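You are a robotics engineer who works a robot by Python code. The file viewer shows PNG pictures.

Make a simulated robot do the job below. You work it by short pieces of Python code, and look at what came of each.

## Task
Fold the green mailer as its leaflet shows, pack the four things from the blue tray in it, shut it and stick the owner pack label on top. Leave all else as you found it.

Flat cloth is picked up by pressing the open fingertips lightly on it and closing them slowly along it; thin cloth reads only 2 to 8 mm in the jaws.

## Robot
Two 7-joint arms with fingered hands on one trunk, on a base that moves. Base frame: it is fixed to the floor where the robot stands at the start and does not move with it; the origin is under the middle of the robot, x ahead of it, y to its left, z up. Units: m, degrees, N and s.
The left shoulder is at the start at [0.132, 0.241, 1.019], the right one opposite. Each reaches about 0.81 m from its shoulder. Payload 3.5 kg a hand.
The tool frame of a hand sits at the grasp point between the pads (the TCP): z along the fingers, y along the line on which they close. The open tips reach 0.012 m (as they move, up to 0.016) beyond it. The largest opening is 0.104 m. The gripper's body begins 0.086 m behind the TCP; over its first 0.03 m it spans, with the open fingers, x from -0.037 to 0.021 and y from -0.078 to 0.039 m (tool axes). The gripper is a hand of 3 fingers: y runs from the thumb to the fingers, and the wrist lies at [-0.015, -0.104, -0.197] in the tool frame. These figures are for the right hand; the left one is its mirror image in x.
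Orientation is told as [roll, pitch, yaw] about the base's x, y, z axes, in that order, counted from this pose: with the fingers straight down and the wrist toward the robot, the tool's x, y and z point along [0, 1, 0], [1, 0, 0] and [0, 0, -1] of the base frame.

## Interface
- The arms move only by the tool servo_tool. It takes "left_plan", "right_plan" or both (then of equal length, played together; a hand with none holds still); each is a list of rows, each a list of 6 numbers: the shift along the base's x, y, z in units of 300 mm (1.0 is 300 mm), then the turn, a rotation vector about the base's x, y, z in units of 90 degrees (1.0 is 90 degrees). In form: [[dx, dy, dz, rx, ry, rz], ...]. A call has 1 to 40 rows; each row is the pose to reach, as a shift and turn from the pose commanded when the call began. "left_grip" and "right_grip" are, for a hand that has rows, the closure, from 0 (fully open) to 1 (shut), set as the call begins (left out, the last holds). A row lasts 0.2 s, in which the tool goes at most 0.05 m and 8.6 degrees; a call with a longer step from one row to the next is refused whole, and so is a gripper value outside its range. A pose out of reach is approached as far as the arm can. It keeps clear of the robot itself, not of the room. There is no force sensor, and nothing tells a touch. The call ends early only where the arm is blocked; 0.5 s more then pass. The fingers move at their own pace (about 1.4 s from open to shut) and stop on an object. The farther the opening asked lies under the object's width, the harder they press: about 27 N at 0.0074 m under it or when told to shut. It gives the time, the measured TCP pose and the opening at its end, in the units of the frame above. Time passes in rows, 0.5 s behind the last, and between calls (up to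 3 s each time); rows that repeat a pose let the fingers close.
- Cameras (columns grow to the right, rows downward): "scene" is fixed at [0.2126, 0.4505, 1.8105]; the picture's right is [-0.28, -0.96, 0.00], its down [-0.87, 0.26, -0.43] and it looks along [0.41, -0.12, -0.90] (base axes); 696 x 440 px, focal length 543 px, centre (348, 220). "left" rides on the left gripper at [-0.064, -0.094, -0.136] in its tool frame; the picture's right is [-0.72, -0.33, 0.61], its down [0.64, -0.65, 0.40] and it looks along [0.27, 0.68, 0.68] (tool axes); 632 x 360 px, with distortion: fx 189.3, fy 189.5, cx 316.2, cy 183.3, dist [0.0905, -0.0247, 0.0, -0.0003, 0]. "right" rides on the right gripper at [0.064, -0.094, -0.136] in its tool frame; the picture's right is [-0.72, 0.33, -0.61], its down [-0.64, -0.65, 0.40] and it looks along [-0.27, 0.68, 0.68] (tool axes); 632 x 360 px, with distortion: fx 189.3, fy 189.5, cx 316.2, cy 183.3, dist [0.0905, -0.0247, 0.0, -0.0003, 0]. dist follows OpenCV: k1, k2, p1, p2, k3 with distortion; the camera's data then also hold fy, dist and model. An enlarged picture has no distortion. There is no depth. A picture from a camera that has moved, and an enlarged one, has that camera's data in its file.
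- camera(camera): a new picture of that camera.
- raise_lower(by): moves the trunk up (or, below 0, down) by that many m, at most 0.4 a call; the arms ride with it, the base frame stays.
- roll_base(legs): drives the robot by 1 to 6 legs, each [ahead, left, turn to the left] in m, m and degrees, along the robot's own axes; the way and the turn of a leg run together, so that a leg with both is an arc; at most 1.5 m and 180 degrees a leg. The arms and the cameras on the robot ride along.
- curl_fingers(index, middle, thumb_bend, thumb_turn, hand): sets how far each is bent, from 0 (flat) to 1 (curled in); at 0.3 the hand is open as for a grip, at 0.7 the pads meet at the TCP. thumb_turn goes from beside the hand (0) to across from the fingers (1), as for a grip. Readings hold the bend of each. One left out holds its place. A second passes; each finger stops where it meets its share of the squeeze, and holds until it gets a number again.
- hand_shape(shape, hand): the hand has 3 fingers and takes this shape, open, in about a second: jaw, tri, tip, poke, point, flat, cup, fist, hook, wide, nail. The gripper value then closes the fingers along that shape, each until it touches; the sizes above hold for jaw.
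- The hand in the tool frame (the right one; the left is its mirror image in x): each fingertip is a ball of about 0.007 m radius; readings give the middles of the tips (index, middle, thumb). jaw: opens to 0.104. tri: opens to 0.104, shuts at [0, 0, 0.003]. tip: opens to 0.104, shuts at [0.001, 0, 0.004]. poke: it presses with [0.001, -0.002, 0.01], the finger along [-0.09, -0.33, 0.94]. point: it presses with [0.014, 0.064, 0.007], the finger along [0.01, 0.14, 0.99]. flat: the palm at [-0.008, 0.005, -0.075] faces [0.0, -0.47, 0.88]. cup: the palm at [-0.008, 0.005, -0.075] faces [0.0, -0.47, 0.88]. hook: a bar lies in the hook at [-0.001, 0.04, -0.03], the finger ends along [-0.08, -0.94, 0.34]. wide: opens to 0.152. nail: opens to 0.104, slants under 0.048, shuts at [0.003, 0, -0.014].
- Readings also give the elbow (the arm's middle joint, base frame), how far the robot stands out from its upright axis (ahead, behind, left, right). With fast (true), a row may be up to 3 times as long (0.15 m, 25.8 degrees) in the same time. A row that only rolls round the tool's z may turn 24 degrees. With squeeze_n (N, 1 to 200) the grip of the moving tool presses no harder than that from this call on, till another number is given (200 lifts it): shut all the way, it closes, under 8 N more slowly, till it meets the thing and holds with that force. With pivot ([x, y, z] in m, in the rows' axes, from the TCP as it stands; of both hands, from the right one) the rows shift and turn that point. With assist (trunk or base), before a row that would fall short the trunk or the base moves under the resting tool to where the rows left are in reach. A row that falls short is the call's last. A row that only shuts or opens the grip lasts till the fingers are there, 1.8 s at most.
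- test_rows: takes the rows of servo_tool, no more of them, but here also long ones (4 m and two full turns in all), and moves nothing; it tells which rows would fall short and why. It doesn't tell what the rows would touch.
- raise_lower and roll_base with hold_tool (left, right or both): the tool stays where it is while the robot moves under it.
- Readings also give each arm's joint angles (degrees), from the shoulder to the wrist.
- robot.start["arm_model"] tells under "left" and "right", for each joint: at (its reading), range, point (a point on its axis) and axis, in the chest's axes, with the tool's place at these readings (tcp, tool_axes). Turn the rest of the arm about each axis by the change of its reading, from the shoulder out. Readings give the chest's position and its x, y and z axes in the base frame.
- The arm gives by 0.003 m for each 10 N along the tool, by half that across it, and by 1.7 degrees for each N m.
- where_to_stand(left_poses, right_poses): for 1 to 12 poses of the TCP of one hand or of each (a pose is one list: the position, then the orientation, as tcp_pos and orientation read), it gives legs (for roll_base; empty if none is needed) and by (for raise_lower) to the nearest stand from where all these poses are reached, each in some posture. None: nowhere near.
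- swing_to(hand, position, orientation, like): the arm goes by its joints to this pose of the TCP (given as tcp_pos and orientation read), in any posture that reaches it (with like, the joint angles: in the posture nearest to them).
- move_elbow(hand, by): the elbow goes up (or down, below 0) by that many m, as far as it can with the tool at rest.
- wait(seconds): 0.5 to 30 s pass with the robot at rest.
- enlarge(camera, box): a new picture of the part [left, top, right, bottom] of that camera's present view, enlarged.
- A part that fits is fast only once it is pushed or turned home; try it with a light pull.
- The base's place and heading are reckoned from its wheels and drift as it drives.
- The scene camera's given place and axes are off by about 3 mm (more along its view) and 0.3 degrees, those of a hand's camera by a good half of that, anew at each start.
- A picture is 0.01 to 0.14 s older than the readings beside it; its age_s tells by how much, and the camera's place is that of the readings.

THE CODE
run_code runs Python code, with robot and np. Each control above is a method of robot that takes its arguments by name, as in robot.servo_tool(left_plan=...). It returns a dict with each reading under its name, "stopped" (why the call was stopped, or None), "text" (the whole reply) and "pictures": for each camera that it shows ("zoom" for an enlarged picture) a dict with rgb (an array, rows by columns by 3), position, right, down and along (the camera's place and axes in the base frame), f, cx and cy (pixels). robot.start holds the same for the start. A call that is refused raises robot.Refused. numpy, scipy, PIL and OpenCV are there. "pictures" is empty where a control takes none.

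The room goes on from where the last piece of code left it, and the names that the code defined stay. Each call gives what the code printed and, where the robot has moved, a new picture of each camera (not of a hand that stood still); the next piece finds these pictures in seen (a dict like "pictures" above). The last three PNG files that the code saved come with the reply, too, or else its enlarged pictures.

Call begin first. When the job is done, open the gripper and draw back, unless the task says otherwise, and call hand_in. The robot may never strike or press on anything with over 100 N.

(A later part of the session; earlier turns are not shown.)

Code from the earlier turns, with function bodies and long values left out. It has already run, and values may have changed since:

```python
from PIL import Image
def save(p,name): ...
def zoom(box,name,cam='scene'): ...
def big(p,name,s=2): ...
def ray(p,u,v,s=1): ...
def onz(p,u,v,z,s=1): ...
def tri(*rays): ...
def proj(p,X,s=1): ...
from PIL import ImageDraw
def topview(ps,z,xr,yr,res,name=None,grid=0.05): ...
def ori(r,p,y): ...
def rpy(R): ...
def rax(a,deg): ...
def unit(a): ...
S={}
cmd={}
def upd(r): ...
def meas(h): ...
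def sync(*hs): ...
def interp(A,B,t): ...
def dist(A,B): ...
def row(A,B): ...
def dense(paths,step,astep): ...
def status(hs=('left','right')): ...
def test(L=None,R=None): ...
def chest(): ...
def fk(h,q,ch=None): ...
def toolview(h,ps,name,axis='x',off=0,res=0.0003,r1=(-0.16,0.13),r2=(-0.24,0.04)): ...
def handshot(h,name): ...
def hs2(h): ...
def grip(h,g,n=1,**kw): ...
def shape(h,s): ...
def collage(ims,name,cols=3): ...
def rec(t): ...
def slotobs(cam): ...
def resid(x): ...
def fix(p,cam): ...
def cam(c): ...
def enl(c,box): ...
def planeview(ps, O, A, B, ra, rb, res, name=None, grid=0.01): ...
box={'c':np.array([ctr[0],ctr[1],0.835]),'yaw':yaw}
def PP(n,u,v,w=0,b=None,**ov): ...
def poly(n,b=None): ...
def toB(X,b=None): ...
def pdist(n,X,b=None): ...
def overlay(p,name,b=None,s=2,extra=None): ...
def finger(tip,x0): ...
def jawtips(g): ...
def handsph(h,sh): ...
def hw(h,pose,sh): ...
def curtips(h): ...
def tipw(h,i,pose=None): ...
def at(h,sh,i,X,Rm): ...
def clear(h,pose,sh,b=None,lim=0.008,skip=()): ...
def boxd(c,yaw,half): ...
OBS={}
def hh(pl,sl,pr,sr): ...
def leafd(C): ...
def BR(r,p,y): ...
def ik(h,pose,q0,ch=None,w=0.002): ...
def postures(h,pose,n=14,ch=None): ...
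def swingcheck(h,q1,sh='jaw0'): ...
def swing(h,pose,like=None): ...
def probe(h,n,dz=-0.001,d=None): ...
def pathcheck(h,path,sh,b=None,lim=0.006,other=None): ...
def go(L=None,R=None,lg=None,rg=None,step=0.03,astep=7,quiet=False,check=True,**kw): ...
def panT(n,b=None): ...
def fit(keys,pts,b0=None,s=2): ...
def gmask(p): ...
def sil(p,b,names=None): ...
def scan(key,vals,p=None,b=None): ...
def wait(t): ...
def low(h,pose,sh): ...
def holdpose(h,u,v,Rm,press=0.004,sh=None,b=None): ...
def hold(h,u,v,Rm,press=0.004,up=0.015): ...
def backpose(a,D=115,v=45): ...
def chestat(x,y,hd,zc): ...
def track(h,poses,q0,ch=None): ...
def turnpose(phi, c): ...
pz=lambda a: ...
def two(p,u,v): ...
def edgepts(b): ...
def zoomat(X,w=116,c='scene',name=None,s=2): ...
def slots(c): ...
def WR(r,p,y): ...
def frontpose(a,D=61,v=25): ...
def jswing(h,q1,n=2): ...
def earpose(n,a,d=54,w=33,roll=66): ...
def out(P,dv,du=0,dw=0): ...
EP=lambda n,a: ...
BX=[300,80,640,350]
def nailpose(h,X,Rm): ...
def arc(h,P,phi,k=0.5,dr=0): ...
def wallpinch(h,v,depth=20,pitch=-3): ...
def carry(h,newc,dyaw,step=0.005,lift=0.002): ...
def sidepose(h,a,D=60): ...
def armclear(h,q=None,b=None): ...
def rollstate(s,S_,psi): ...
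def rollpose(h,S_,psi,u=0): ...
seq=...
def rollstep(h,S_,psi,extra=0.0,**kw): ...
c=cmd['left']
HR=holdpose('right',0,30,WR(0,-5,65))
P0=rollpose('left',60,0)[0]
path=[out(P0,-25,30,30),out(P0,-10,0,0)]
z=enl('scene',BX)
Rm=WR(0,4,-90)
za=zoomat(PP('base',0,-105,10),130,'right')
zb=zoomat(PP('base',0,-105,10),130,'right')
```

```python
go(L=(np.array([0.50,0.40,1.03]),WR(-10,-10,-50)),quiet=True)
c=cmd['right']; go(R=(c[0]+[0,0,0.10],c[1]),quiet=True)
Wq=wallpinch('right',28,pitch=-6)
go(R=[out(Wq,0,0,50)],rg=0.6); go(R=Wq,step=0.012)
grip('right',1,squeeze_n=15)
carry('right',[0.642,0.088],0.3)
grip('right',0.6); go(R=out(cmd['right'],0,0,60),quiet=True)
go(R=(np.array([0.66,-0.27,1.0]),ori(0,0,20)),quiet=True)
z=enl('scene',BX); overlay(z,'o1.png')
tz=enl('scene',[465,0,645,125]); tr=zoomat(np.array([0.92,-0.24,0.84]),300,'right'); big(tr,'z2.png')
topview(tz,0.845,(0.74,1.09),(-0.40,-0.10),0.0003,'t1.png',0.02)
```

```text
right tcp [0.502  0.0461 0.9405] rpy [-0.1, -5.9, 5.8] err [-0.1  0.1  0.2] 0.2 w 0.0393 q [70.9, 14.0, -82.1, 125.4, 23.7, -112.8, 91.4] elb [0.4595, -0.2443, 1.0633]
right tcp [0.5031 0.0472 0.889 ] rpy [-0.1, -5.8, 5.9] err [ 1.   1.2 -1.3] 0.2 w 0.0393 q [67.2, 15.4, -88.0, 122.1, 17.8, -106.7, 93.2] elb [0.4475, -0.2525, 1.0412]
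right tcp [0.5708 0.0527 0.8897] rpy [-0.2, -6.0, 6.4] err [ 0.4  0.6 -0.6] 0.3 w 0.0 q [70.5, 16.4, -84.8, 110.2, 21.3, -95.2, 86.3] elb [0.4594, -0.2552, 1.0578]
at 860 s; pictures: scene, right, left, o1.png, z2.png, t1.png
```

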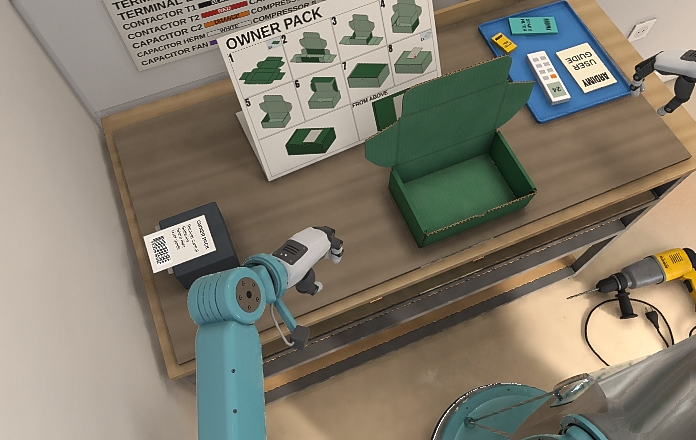

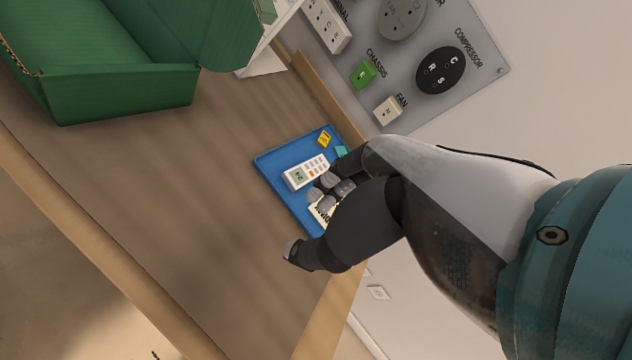

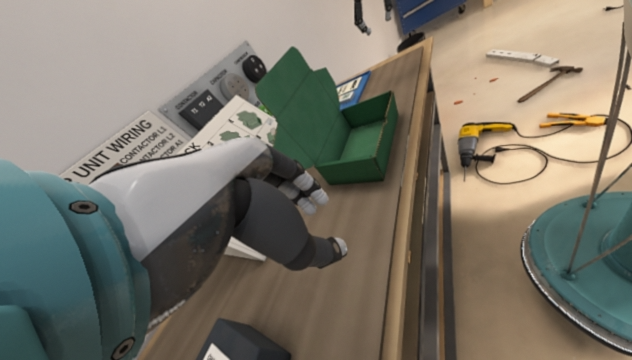

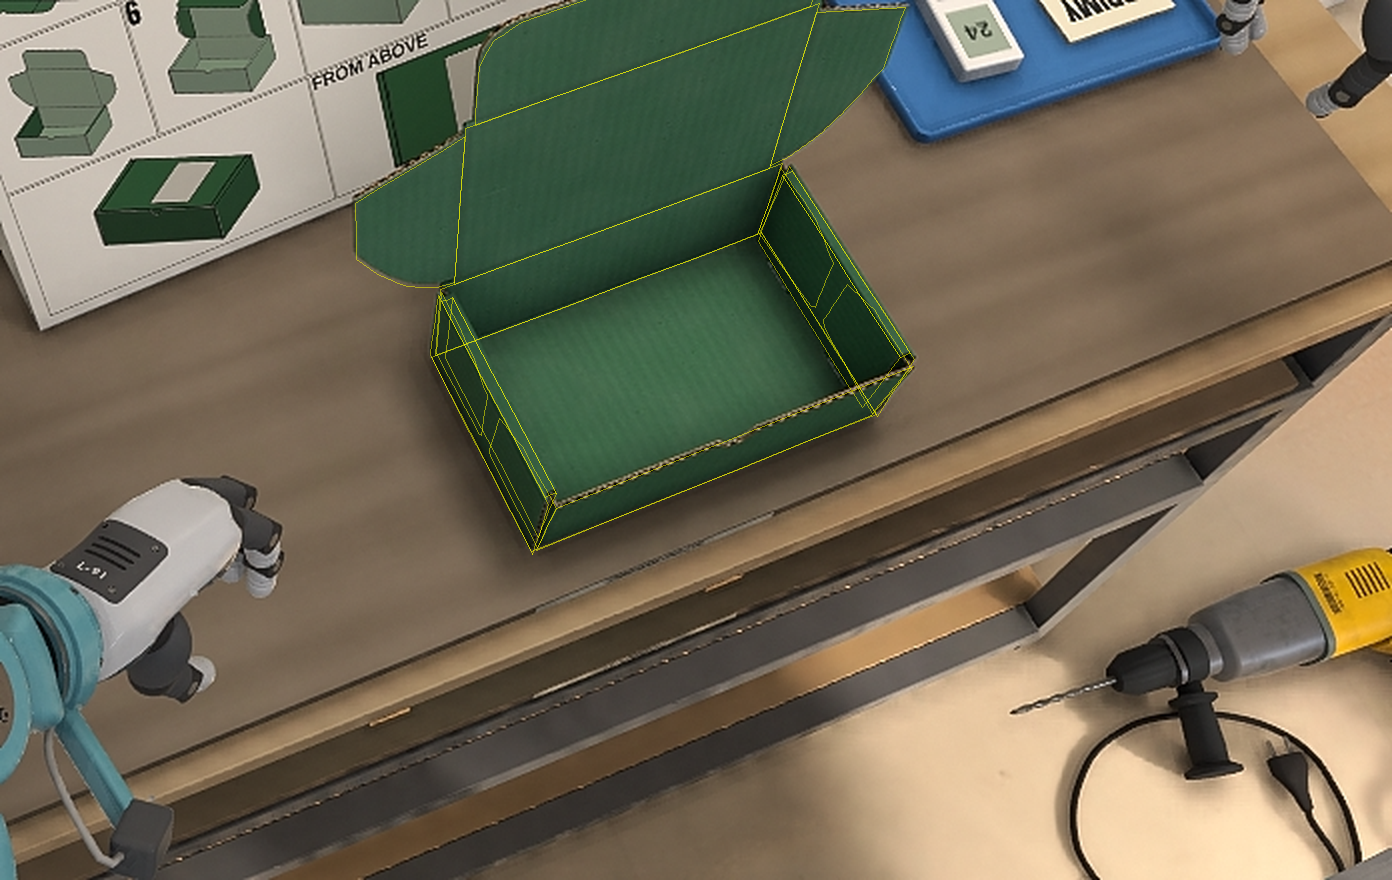

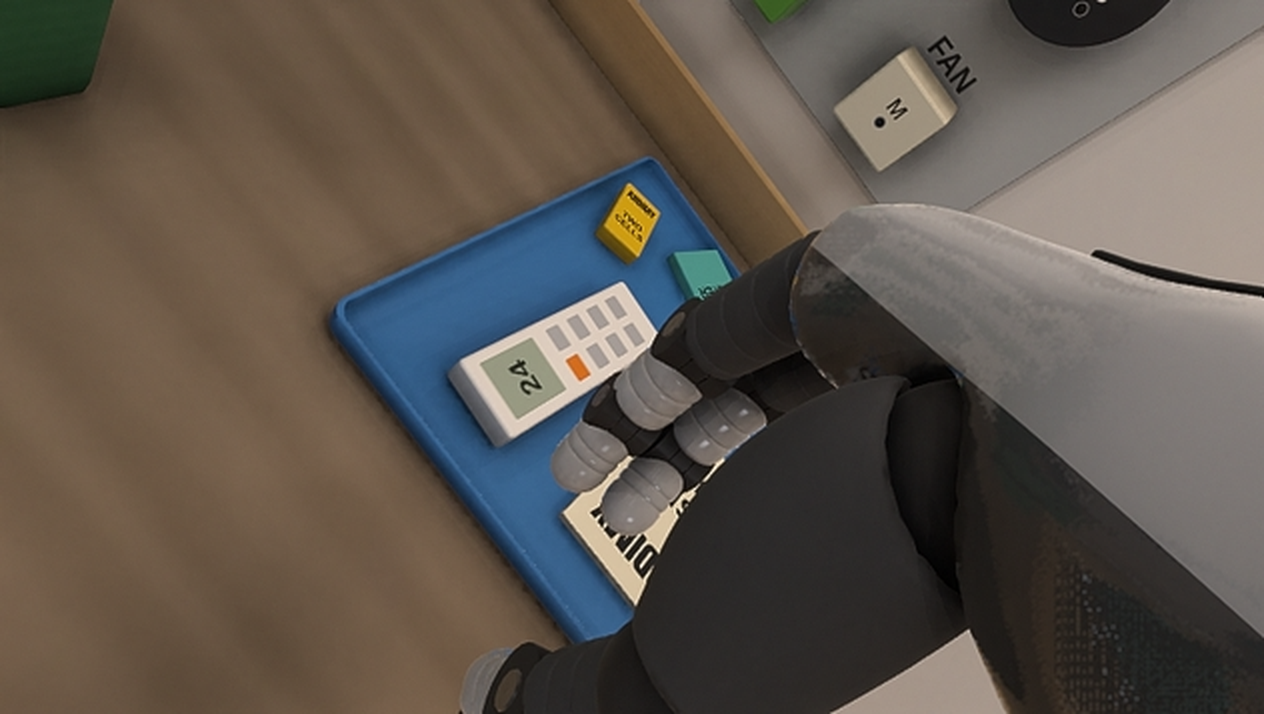

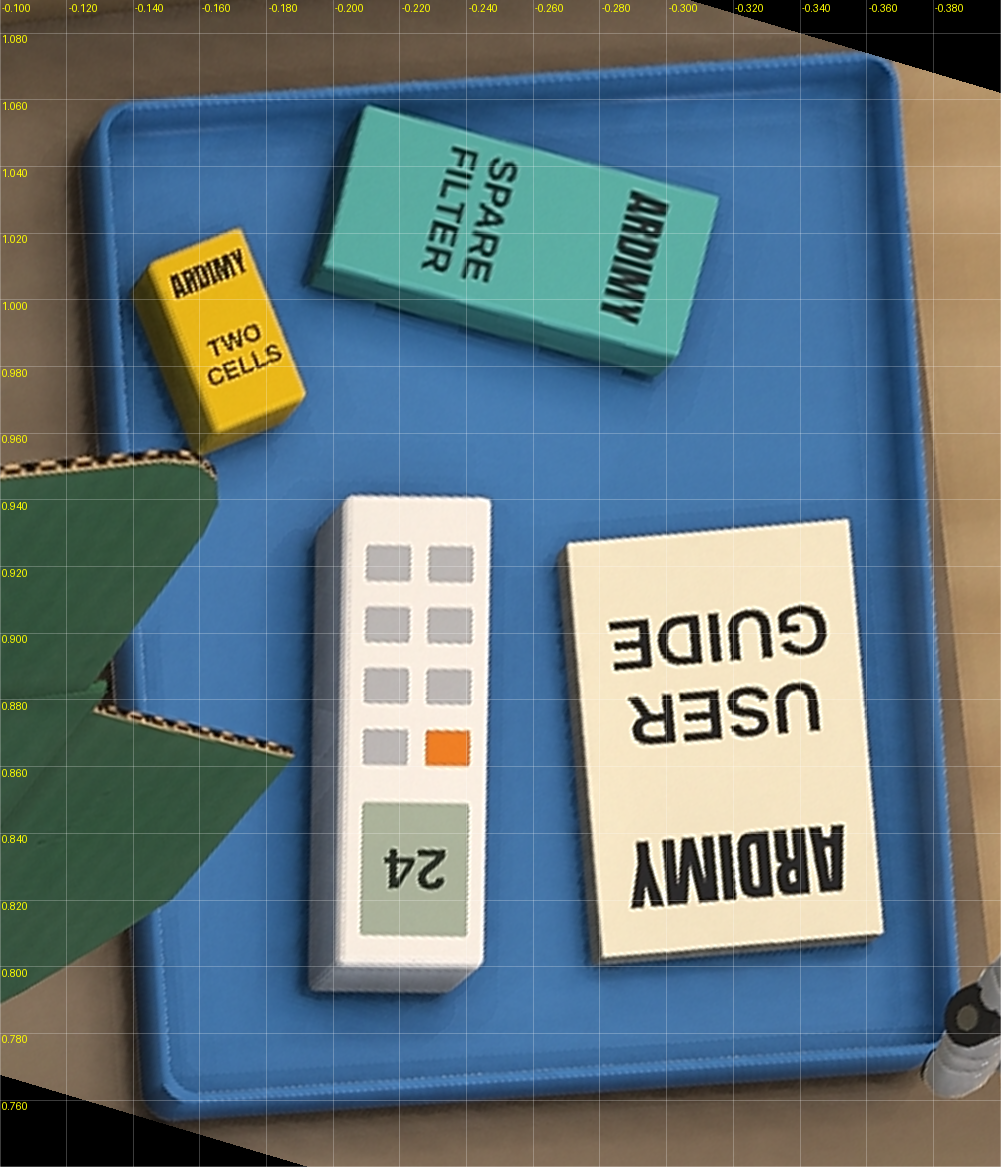

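```python
go(L=(np.array([0.44,0.42,1.05]),WR(-10,-10,-50)),quiet=True)
upd(robot.roll_base(legs=[[0.15,-0.05,0]])); sync(); print(S['robot x, y, heading'],S['chest position'])
grip('right',1,squeeze_n=200)
go(R=(np.array([0.90,-0.36,0.98]),ori(0,0,20)))
tz=enl('scene',[465,0,645,125]); tr=zoomat(np.array([0.92,-0.23,0.84]),330,'right'); big(tr,'z2.png'); big(tz,'z1.png')
```

```text
[0.2441, -0.0263, 5.9] [0.2989, -0.023, 1.1945]
right tcp [ 0.9002 -0.3598  0.9826] rpy [0.2, 0.0, 20.0] err [0.2 0.2 2.6] 0.2 w 0.0 q [77.8, 58.8, -61.3, 77.8, 76.7, -61.7, 1.4] elb [0.5401, -0.4877, 1.1424]
at 867 s; pictures: scene, right, left, z2.png, z1.png
```

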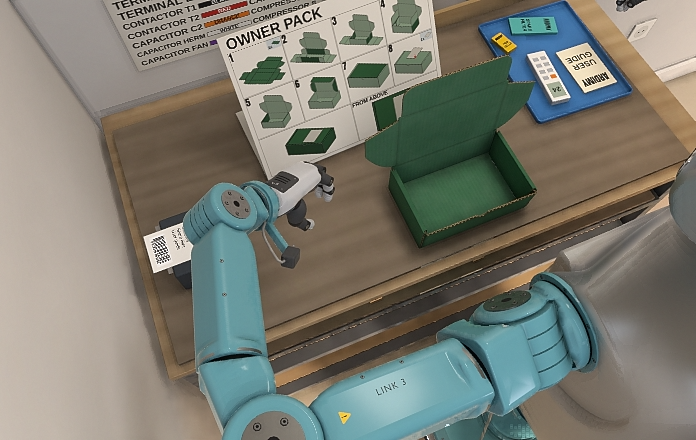

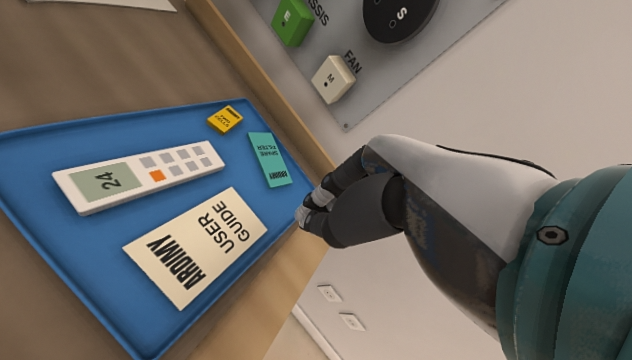

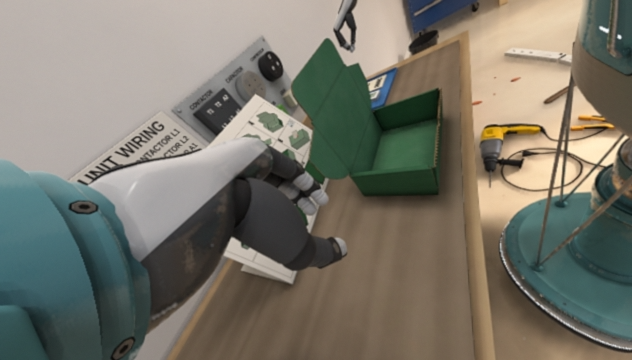

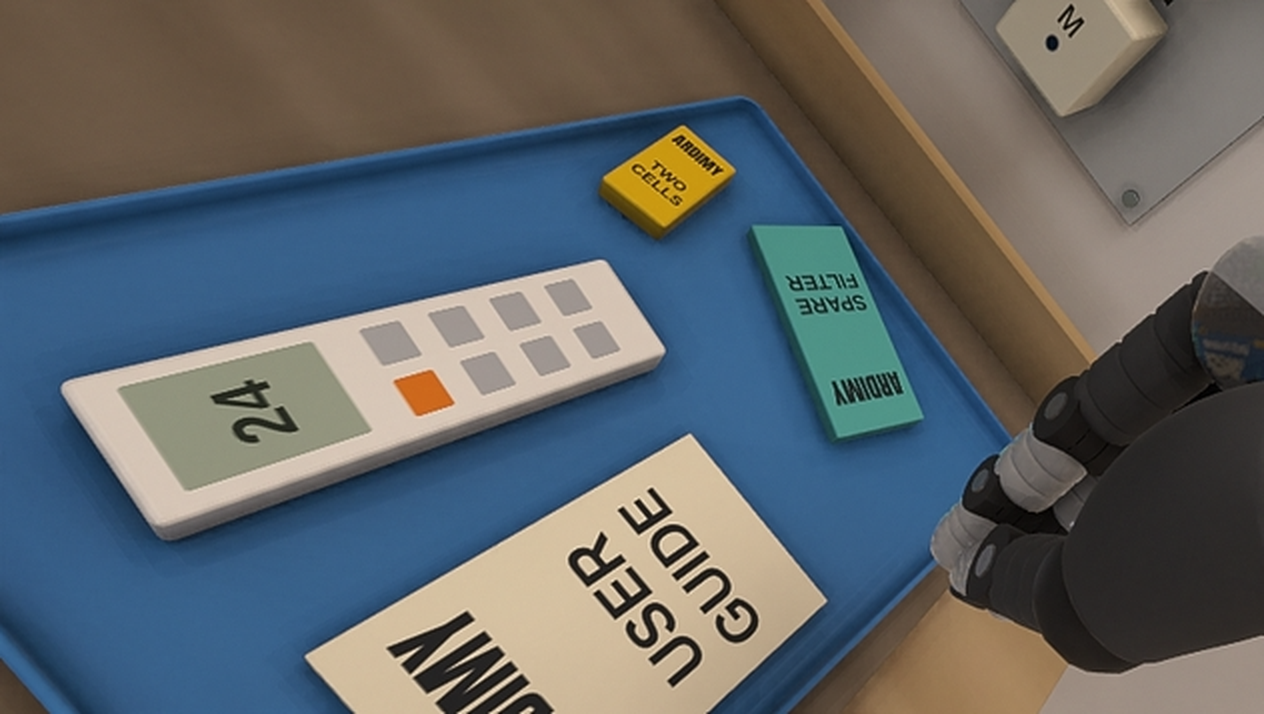

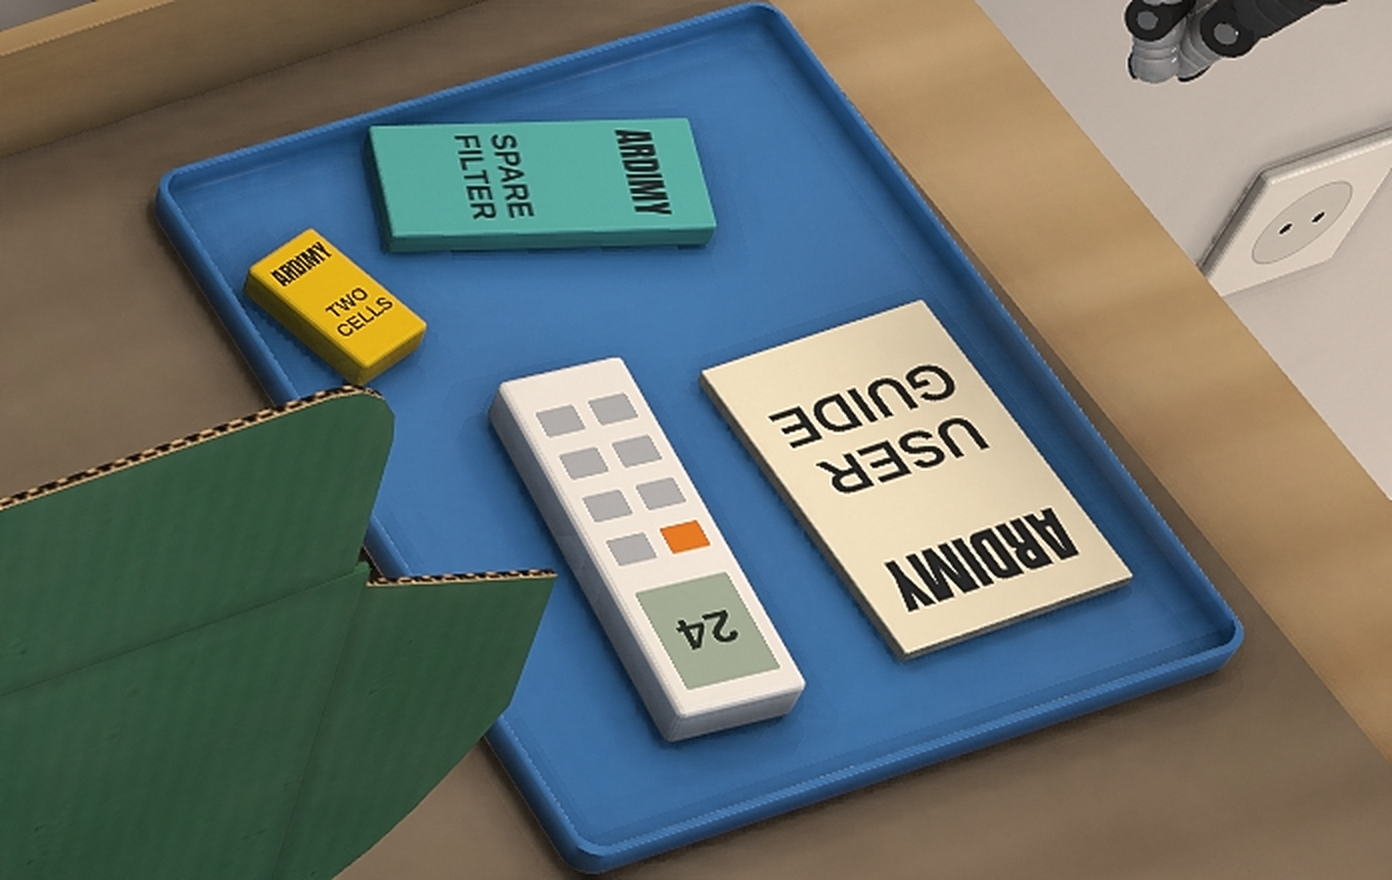

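```python
pts={'guide':[((702,371),(690,434)),((922,300),(827,600)),((905,655),(305,656))],
'remote':[((501,383),(604,259)),((620,357),(665,351)),((805,684),(163,530)),((679,714),(61,384))],
'filter':[((370,126),(843,225)),((690,118),(924,419)),((717,230),(836,438)),((390,237),(751,225))],
'cells':[((250,268),(682,125)),((314,229),(736,171)),((427,323),(660,224)),((364,366),(602,179))]}
for k,v in pts.items():
    for a,b_ in v: print(k,*tri(ray(tz,*a,2),ray(tr,*b_,2)))
go(R=(np.array([0.90,-0.30,0.95]),ori(0,5,85)))
tr2=cam('right'); big(tr2,'z2.png')
```

```text
guide [ 0.9285 -0.2717  0.8431] [0.0001, 0.0001]
guide [ 0.9353 -0.3554  0.8437] [0.0003, 0.0003]
guide [ 0.8046 -0.2822  0.8419] [0.0004, 0.0004]
remote [ 0.9349 -0.1987  0.8537] [0.0002, 0.0002]
remote [ 0.934  -0.2409  0.8535] [0.0002, 0.0002]
remote [ 0.7969 -0.2396  0.8518] [0.0, 0.0]
remote [ 0.7971 -0.1961  0.8526] [0.0, 0.0]
filter [ 1.0569 -0.2084  0.8474] [0.0004, 0.0004]
filter [ 1.0282 -0.3143  0.8475] [0.0001, 0.0001]
filter [ 0.9805 -0.3014  0.8466] [0.0001, 0.0001]
filter [ 1.0099 -0.1954  0.8455] [0.0, 0.0]
cells [ 1.007  -0.1423  0.8495] [0.0002, 0.0002]
cells [ 1.0173 -0.1698  0.8496] [0.0002, 0.0002]
cells [ 0.9668 -0.1879  0.8509] [0.0004, 0.0004]
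cells [ 0.9577 -0.1619  0.8486] [0.0003, 0.0003]
right tcp [ 0.9002 -0.3007  0.9503] rpy [-0.2, 5.1, 85.0] err [ 0.2 -0.7  0.3] 0.2 w 0.0 q [87.9, 29.0, -59.2, 24.8, 94.7, -90.0, -85.7] elb [0.6262, -0.3542, 1.1614]
at 869 s; pictures: scene, right, z2.png
```

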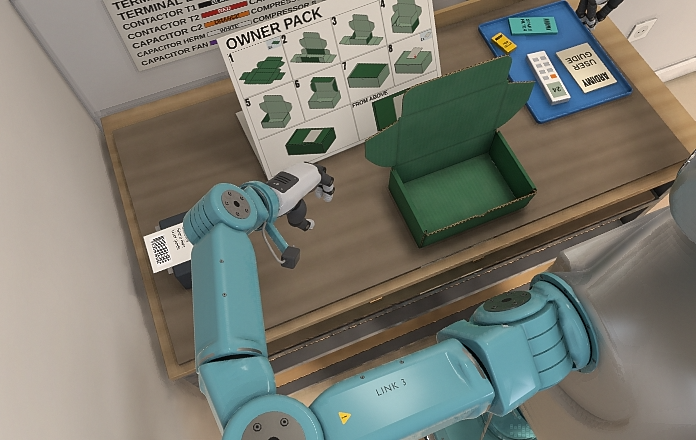

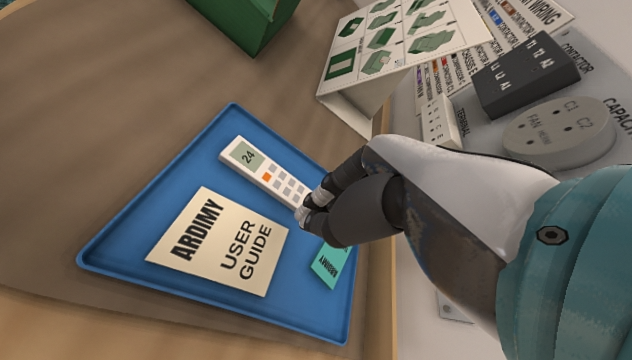

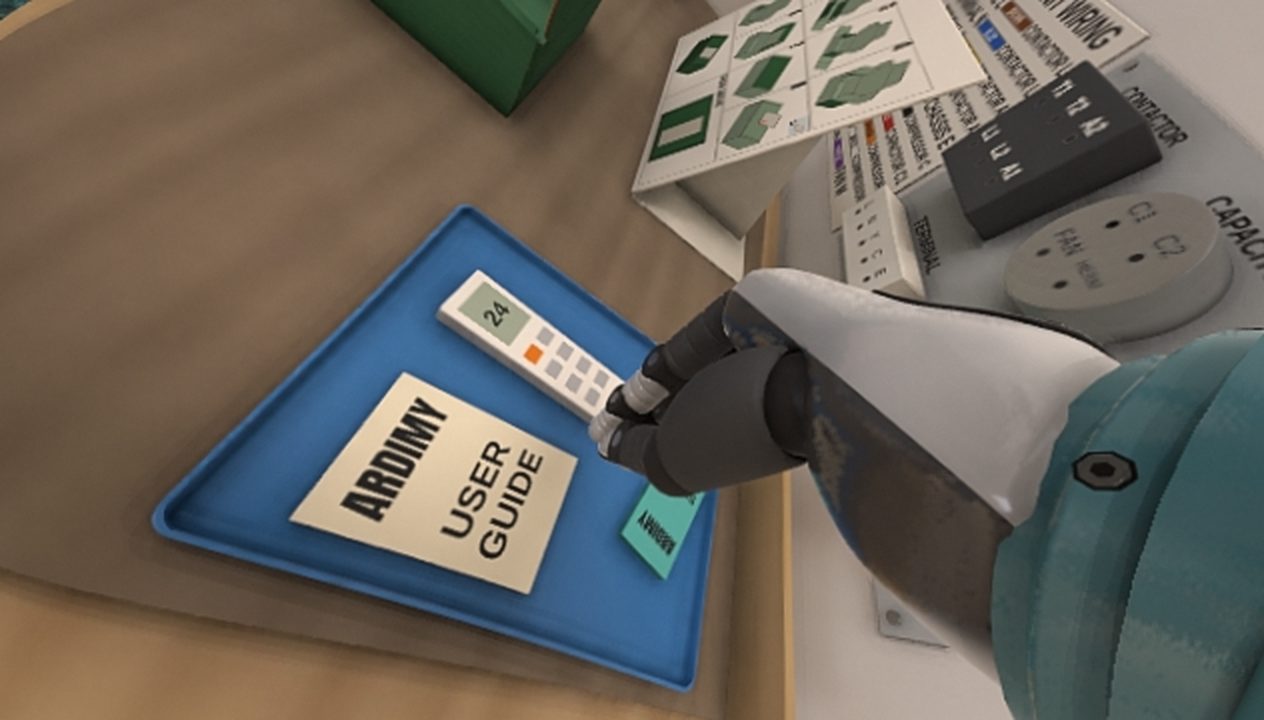

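```python
G=[]
for a,b_,c_ in[((702,371),(690,434),(578,460)),((922,300),(827,600),(528,594)),((905,655),(305,656),(404,372))]:
    print(tri(ray(tr,*b_,2),ray(tr2,*c_,2)),tri(ray(tz,*a,2),ray(tr,*b_,2),ray(tr2,*c_,2)))
print(onz(tr2,290,519,0.8425,2),onz(tz,1132,575,0.8425,2))
go(R=(np.array([0.87,-0.319,0.90]),ori(0,0,4.7)),quiet=True)
grip('right',0); shape('right','wide'); wait(0.5)
for g in(0,0.07,0.12,0.17,0.22,0.3):
    grip('right',g); wait(0.5); t=np.array(S['right_fingertips']); print(g,S['right_grip_width'],t.tolist(),round((t[0,1]+t[1,1])/2-t[2,1],4))
```

```text
(array([ 0.9355, -0.2686,  0.8291]), [0.0001, 0.0001]) (array([ 0.9299, -0.2726,  0.8414]), [0.0004, 0.0014, 0.0012])
(array([ 0.9427, -0.3568,  0.8291]), [0.0007, 0.0007]) (array([ 0.9368, -0.3569,  0.8413]), [0.0004, 0.0014, 0.0011])
(array([ 0.8051, -0.2808,  0.8346]), [0.0005, 0.0005]) (array([ 0.8051, -0.2827,  0.8408]), [0.0004, 0.001, 0.0007])
[ 0.8129 -0.3684  0.8425] [ 0.8119 -0.3667  0.8425]
0 0.1514 [[0.0064, 0.0826, -0.0132], [-0.0101, 0.0825, -0.0136], [0.0006, -0.0843, -0.0147]] 0.1668
0.07 0.1408 [[0.0059, 0.0767, -0.0091], [-0.011, 0.0775, -0.01], [0.0001, -0.0792, -0.0095]] 0.1563
0.12 0.133 [[0.0057, 0.0736, -0.0059], [-0.0105, 0.0743, -0.0047], [0.0, -0.0735, -0.007]] 0.1474
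0.17 0.1263 [[0.0058, 0.0701, -0.0039], [-0.0106, 0.0702, -0.003], [0.0003, -0.0706, -0.0051]] 0.1407
0.22 0.1176 [[0.0058, 0.0658, -0.0008], [-0.0102, 0.0661, -0.0002], [0.0001, -0.0669, -0.0017]] 0.1329
0.3 0.0979 [[0.0061, 0.0602, 0.0025], [-0.0115, 0.0607, 0.0036], [-0.0001, -0.0606, 0.001]] 0.121
at 885 s; pictures: scene, right
```

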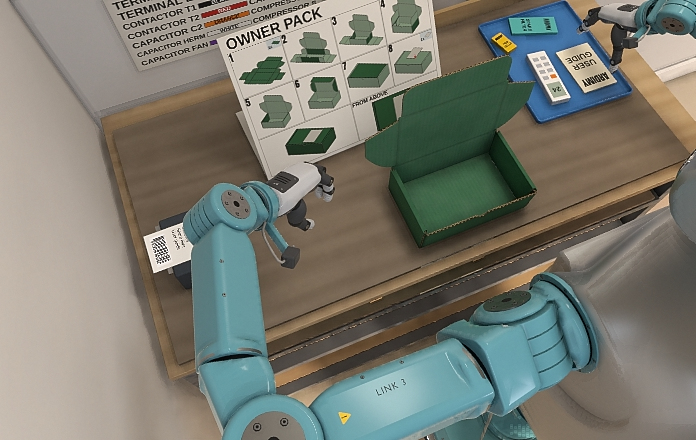

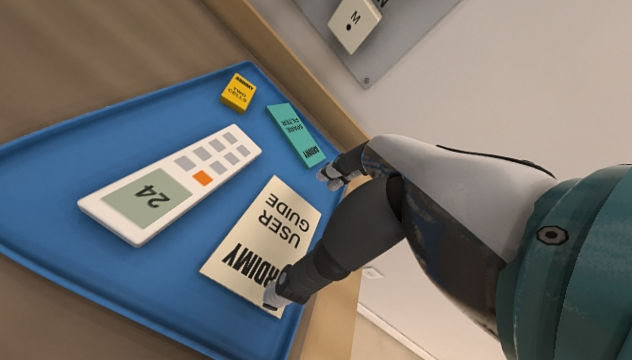

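```python
grip('right',0.1); wait(0.5); print(S['right_fingertips'])
Rm=ori(0,-0.6,4.7)
go(R=(np.array([0.8708,-0.3195,0.848]),Rm),step=0.01)
probe('right',8,-0.0016)
zoomat(np.array([0.871,-0.32,0.84]),116,'scene','z1.png')
```

```text
[[0.0058, 0.0753, -0.0083], [-0.0116, 0.0758, -0.0066], [0.0007, -0.0754, -0.008]]
right tcp [ 0.8698 -0.3206  0.8494] rpy [-0.1, -0.6, 5.0] err [-1.  -1.1  1.4] 0.3 w 0.1385 q [62.0, 56.8, -66.3, 88.8, 48.0, -51.3, 39.8] elb [0.5266, -0.4774, 1.0943]
[ 0.8708 -0.3195  0.8464] [ 0.4 -0.3  3.2] [-0.1 -0.   0.3] tipz [0.8587 0.857  0.8568] [[0.0058, 0.0753, -0.0083], [-0.0116, 0.0758, -0.0066], [0.0007, -0.0754, -0.008]]
[ 0.8708 -0.3195  0.8448] [ 0.2 -0.4  0.4] [-0.1 -0.   0.3] tipz [0.8543 0.8526 0.8524] [[0.0058, 0.0753, -0.0083], [-0.0116, 0.0758, -0.0066], [0.0007, -0.0754, -0.008]]
[ 0.8708 -0.3195  0.8432] [0.4 0.7 0.6] [-0.1 -0.   0.3] tipz [0.8529 0.8512 0.851 ] [[0.0058, 0.0753, -0.0083], [-0.0116, 0.0758, -0.0066], [0.0007, -0.0754, -0.008]]
[ 0.8708 -0.3195  0.8416] [0.1 0.5 3.6] [-0.1 -0.   0.4] tipz [0.8543 0.8526 0.8524] [[0.0058, 0.0753, -0.0083], [-0.0116, 0.0758, -0.0066], [0.0007, -0.0754, -0.008]]
[ 0.8708 -0.3195  0.84  ] [ 0.3 -0.4  2. ] [-0.1 -0.   0.4] tipz [0.8511 0.8494 0.8492] [[0.0058, 0.0753, -0.0083], [-0.0116, 0.0758, -0.0066], [0.0007, -0.0754, -0.008]]
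[ 0.8708 -0.3195  0.8384] [-0.3 -0.4  1.3] [-0.1 -0.   0.4] tipz [0.8488 0.8471 0.8469] [[0.0058, 0.0753, -0.0083], [-0.0116, 0.0758, -0.0066], [0.0007, -0.0754, -0.008]]
[ 0.8708 -0.3195  0.8368] [-0.3  0.7  3.3] [-0.1 -0.   0.4] tipz [0.8492 0.8475 0.8473] [[0.0058, 0.0753, -0.0083], [-0.0116, 0.0758, -0.0066], [0.0007, -0.0754, -0.008]]
[ 0.8708 -0.3195  0.8352] [-1.  -0.3  0.9] [-0.1 -0.   0.4] tipz [0.8452 0.8435 0.8433] [[0.0058, 0.0753, -0.0083], [-0.0116, 0.0758, -0.0066], [0.0007, -0.0754, -0.008]]
at 894 s; pictures: scene, right, z1.png
```

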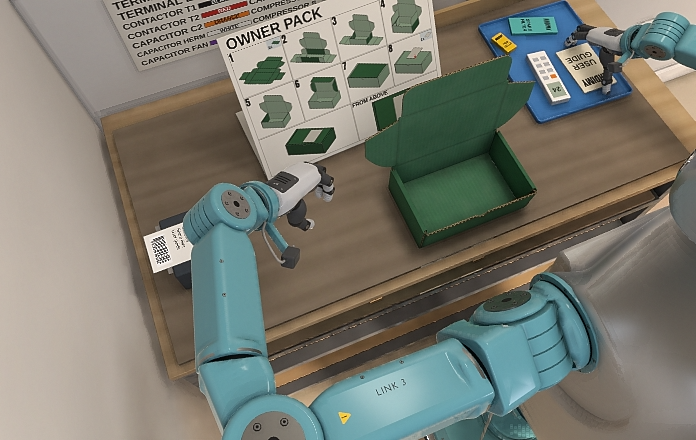

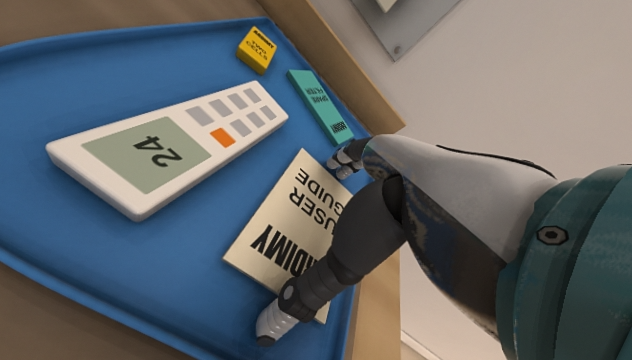

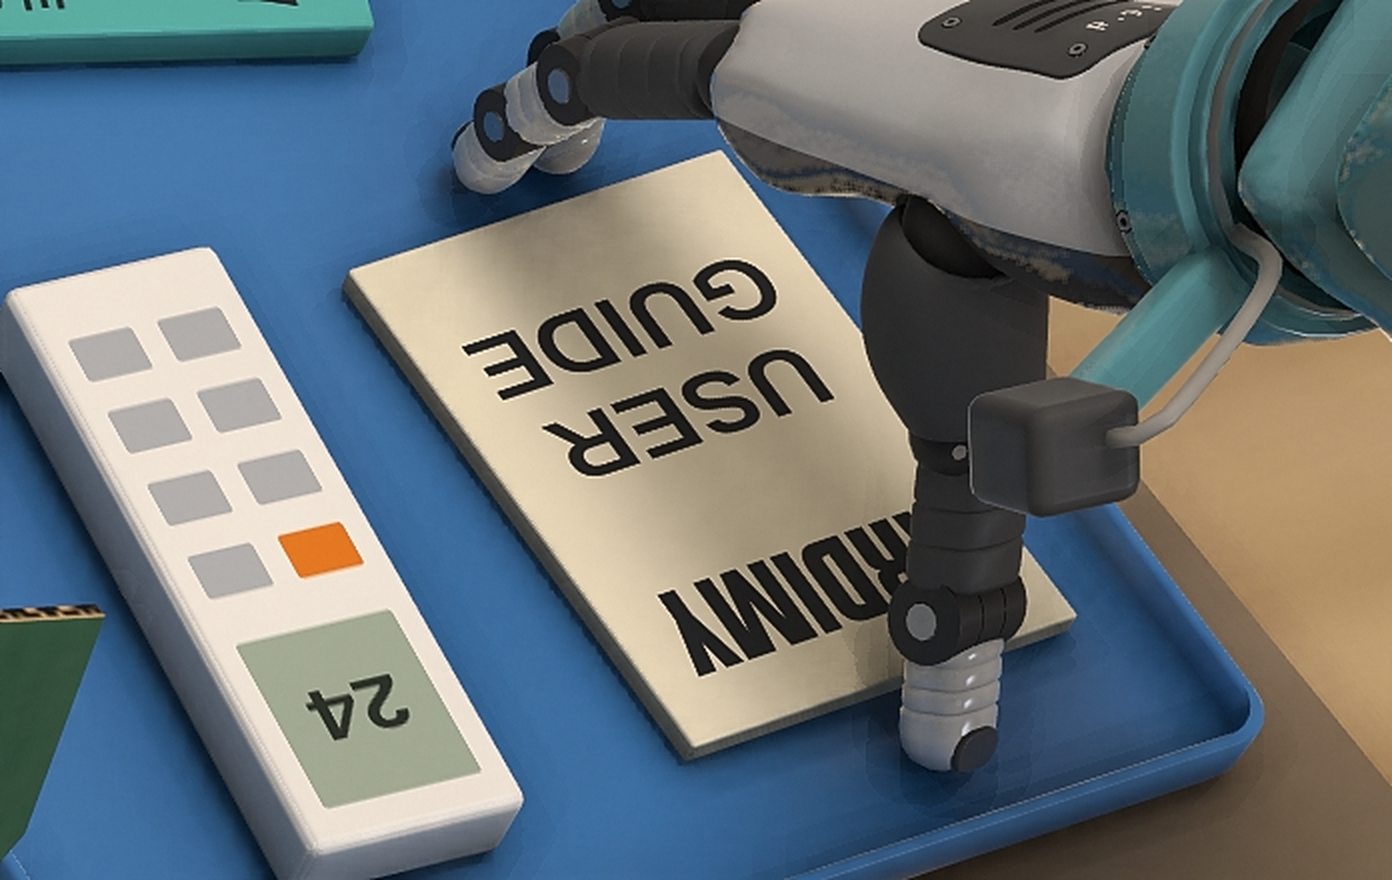

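```python
probe('right',3,-0.0014); print(S['right_joint angles'])
```

```text
[ 0.8708 -0.3195  0.8338] [-0.8 -0.6  2.5] [-0.1 -0.   0.4] tipz [0.8454 0.8437 0.8435] [[0.0058, 0.0753, -0.0083], [-0.0116, 0.0758, -0.0066], [0.0007, -0.0754, -0.008]]
[ 0.8708 -0.3195  0.8324] [-0.7 -0.6  3.5] [-0.1 -0.1  0.3] tipz [0.8451 0.8434 0.843 ] [[0.0058, 0.0753, -0.0083], [-0.0116, 0.0758, -0.0066], [0.0007, -0.0754, -0.008]]
[ 0.8708 -0.3195  0.831 ] [ 0.7 -0.2  3.5] [-0.1 -0.2  0.1] tipz [0.8419 0.8422 0.8417] [[0.0056, 0.074, -0.0064], [-0.0116, 0.0758, -0.0066], [-0.0001, -0.077, -0.0083]]
[60.5, 55.8, -66.5, 87.1, 46.5, -49.3, 40.2]
at 896 s; pictures: scene
```

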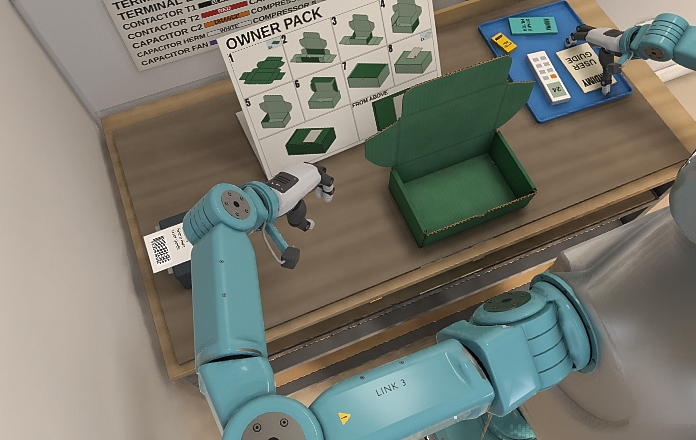

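```python
go(R=(np.array([0.8708,-0.3195,0.8378]),Rm),quiet=True)
grip('right',1,n=4,squeeze_n=9); wait(0.5); print(S['right_grip_width'],S['right_fingertips']); status(['right'])
go(R=(np.array([0.8708,-0.3195,0.868]),Rm),step=0.005); print(S['right_grip_width'],S['right_fingertips'])
zoomat(np.array([0.871,-0.32,0.86]),116,'scene','z1.png')
```

```text
0.1217 [[0.0057, 0.0651, -0.0009], [-0.0109, 0.0657, 0.0026], [0.0005, -0.071, -0.0052]]
right tcp [ 0.8737 -0.3195  0.8429] rpy [-0.2, -1.5, 5.0] err [2.9 0.  5.1] 1.0 w 0.1217 q [60.8, 56.3, -66.1, 88.2, 46.3, -49.7, 40.4] elb [0.5223, -0.4746, 1.0887]
right tcp [ 0.8708 -0.3185  0.8697] rpy [-0.1, -0.5, 5.0] err [0.  1.  1.7] 0.3 w 0.0745 q [64.4, 57.7, -66.9, 90.4, 49.7, -53.3, 39.7] elb [0.5246, -0.4832, 1.1029]
0.0745 [[0.0049, 0.0443, 0.0045], [-0.0102, 0.0402, 0.0041], [-0.0008, -0.0478, 0.0025]]
at 902 s; pictures: scene, right, z1.png
```

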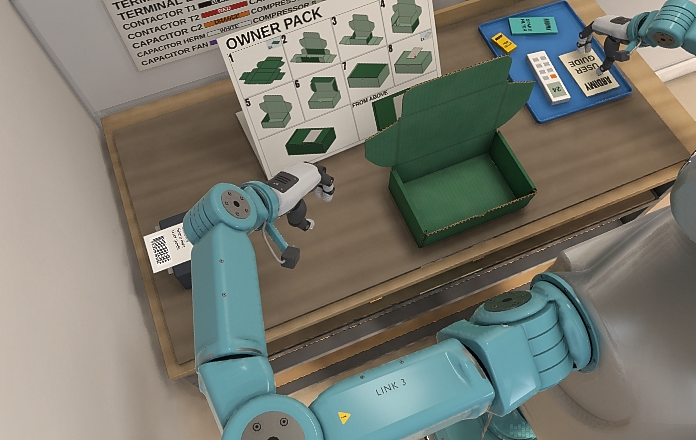

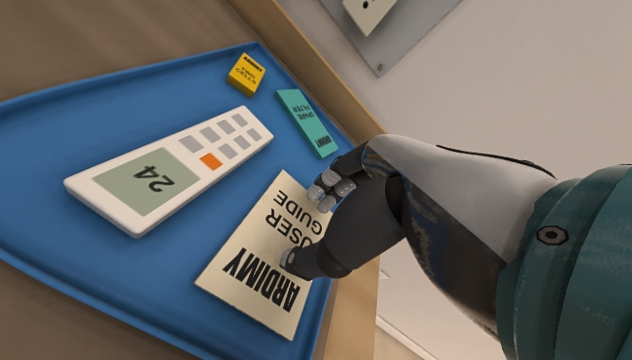

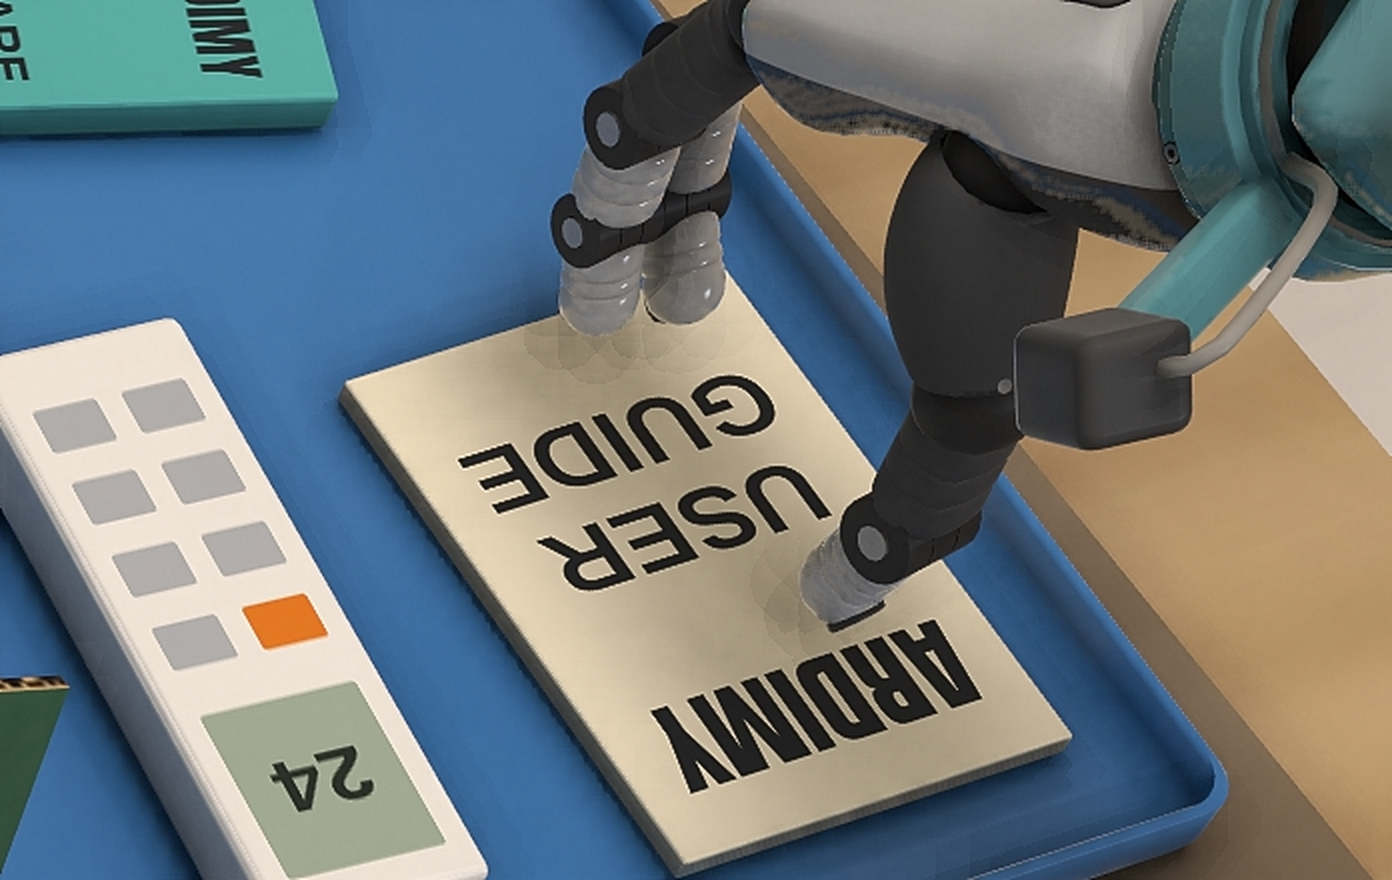

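```python
grip('right',0.4,squeeze_n=12); go(R=(np.array([0.85,-0.28,1.02]),ori(0,0,30)),L=(np.array([0.54,0.39,1.13]),cmd['left'][1]),quiet=True)
shape('right','jaw'); grip('right',0.4)
upd(robot.raise_lower(by=-0.1)); upd(robot.roll_base(legs=[[0.02,0,0]])); sync(); print(S['robot x, y, heading'],S['chest position'])
Rm=ori(0,0,89.2)
go(R=(np.array([0.866,-0.2188,0.89]),Rm))
pr=cam('right'); 
REM=np.array([[0.9349,-0.1987,0.853],[0.934,-0.2409,0.853],[0.7969,-0.2396,0.853],[0.7971,-0.1961,0.853]])
def mark(p,P,name,s=2):
    im=Image.fromarray(np.asarray(p['rgb']).astype(np.uint8)); im=im.resize((im.width*s,im.height*s),Image.LANCZOS); d=ImageDraw.Draw(im)
    for u,v in proj(p,P,s): d.ellipse([u-4,v-4,u+4,v+4],outline=(255,0,0))
    im.save(name)
mark(pr,REM,'o1.png')
```

```text
[0.2687, -0.0267, 5.7] [0.3534, -0.0156, 1.0956]
right tcp [ 0.8636 -0.2199  0.8919] rpy [-0.3, -0.2, 89.4] err [-2.4 -1.1  1.9] 0.4 w 0.0627 q [74.3, 42.0, -39.2, 78.4, 93.2, -92.9, -55.5] elb [0.6308, -0.4225, 0.9942]
at 914 s; pictures: scene, right, left, o1.png
```

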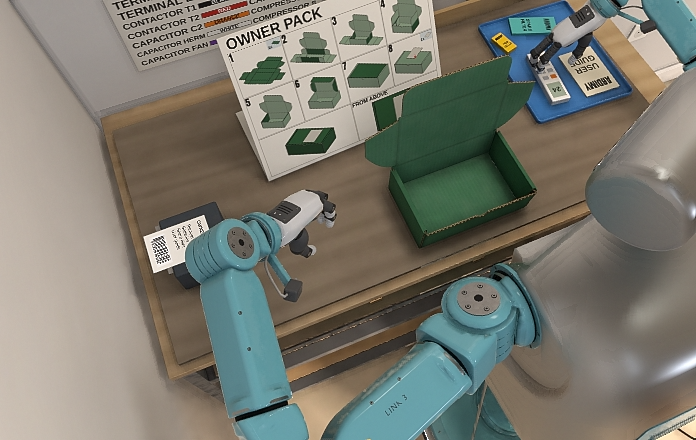

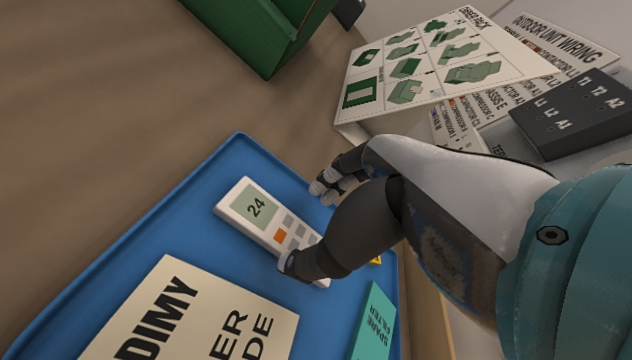

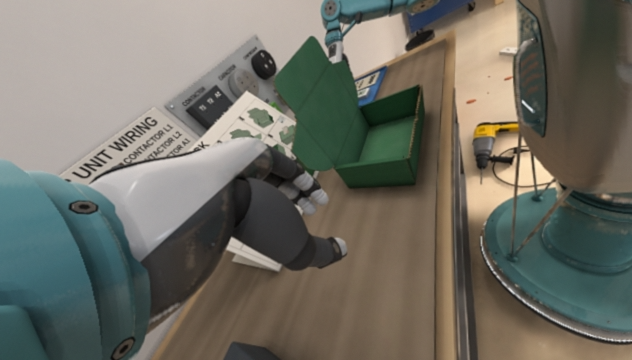

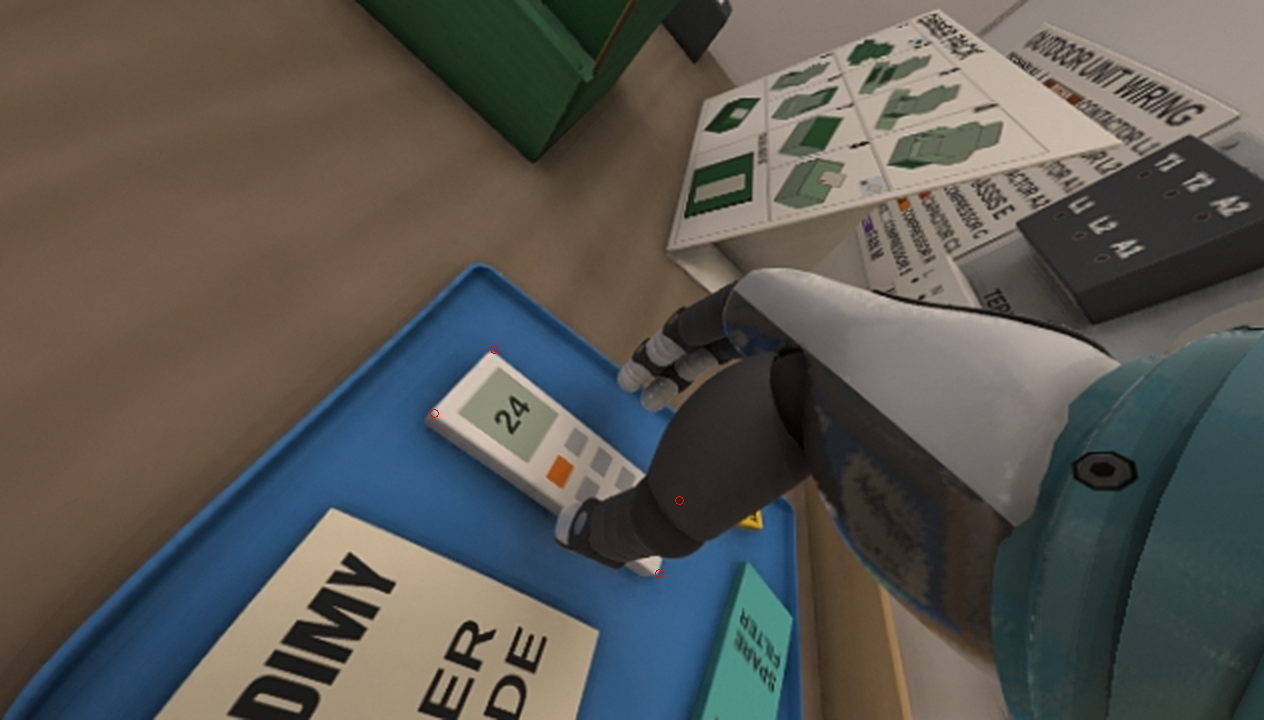

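```python
go(R=(np.array([0.867,-0.2185,0.8478]),Rm),step=0.008)
grip('right',1,n=3,squeeze_n=15); print(S['right_grip_width'],S['right_fingertips'])
go(R=(np.array([0.867,-0.2185,0.90]),Rm),step=0.008); print(S['right_grip_width'])
def inbox(u,v,w,pitch=0,yaw=0): return (PP('base',u,v,w),WR(0,pitch,yaw))
path=[(np.array([0.80,-0.24,0.96]),Rm),(np.array([0.66,-0.20,0.96]),ori(0,0,50)),inbox(0,100,125,0,15),inbox(-8,-24,125),inbox(-8,-24,14)]
print(test(R=path))
```

```text
right tcp [ 0.865  -0.219   0.8505] rpy [-0.3, 0.1, 89.3] err [-2.  -0.5  2.7] 0.3 w 0.0627 q [69.7, 41.7, -39.6, 77.4, 91.4, -89.1, -58.9] elb [0.6225, -0.4214, 0.9774]
0.0394 [[0.0063, 0.0253, 0.0034], [-0.0113, 0.026, 0.003], [0.0003, -0.0283, 0.0028]]
right tcp [ 0.8665 -0.2181  0.9019] rpy [-0.3, 0.1, 89.3] err [-0.5  0.4  1.9] 0.3 w 0.0394 q [75.2, 41.4, -38.4, 78.1, 92.9, -94.2, -54.7] elb [0.6313, -0.4174, 0.9941]
0.0394
right hand would fall short: row 2, 3, 4, 5 (row 2: joint 4 at its end (1 is at the shoulder); short by 0.011 m and 3.0 degrees; another posture of the arm reaches the last pose; with assist the robot looks for a place from which the rows are in reach)
right fingertips at the last pose, as now bent (base frame): [[0.67, 0.121, 0.846], [0.673, 0.104, 0.847], [0.618, 0.109, 0.847]]
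at 919 s; pictures: scene, right
```

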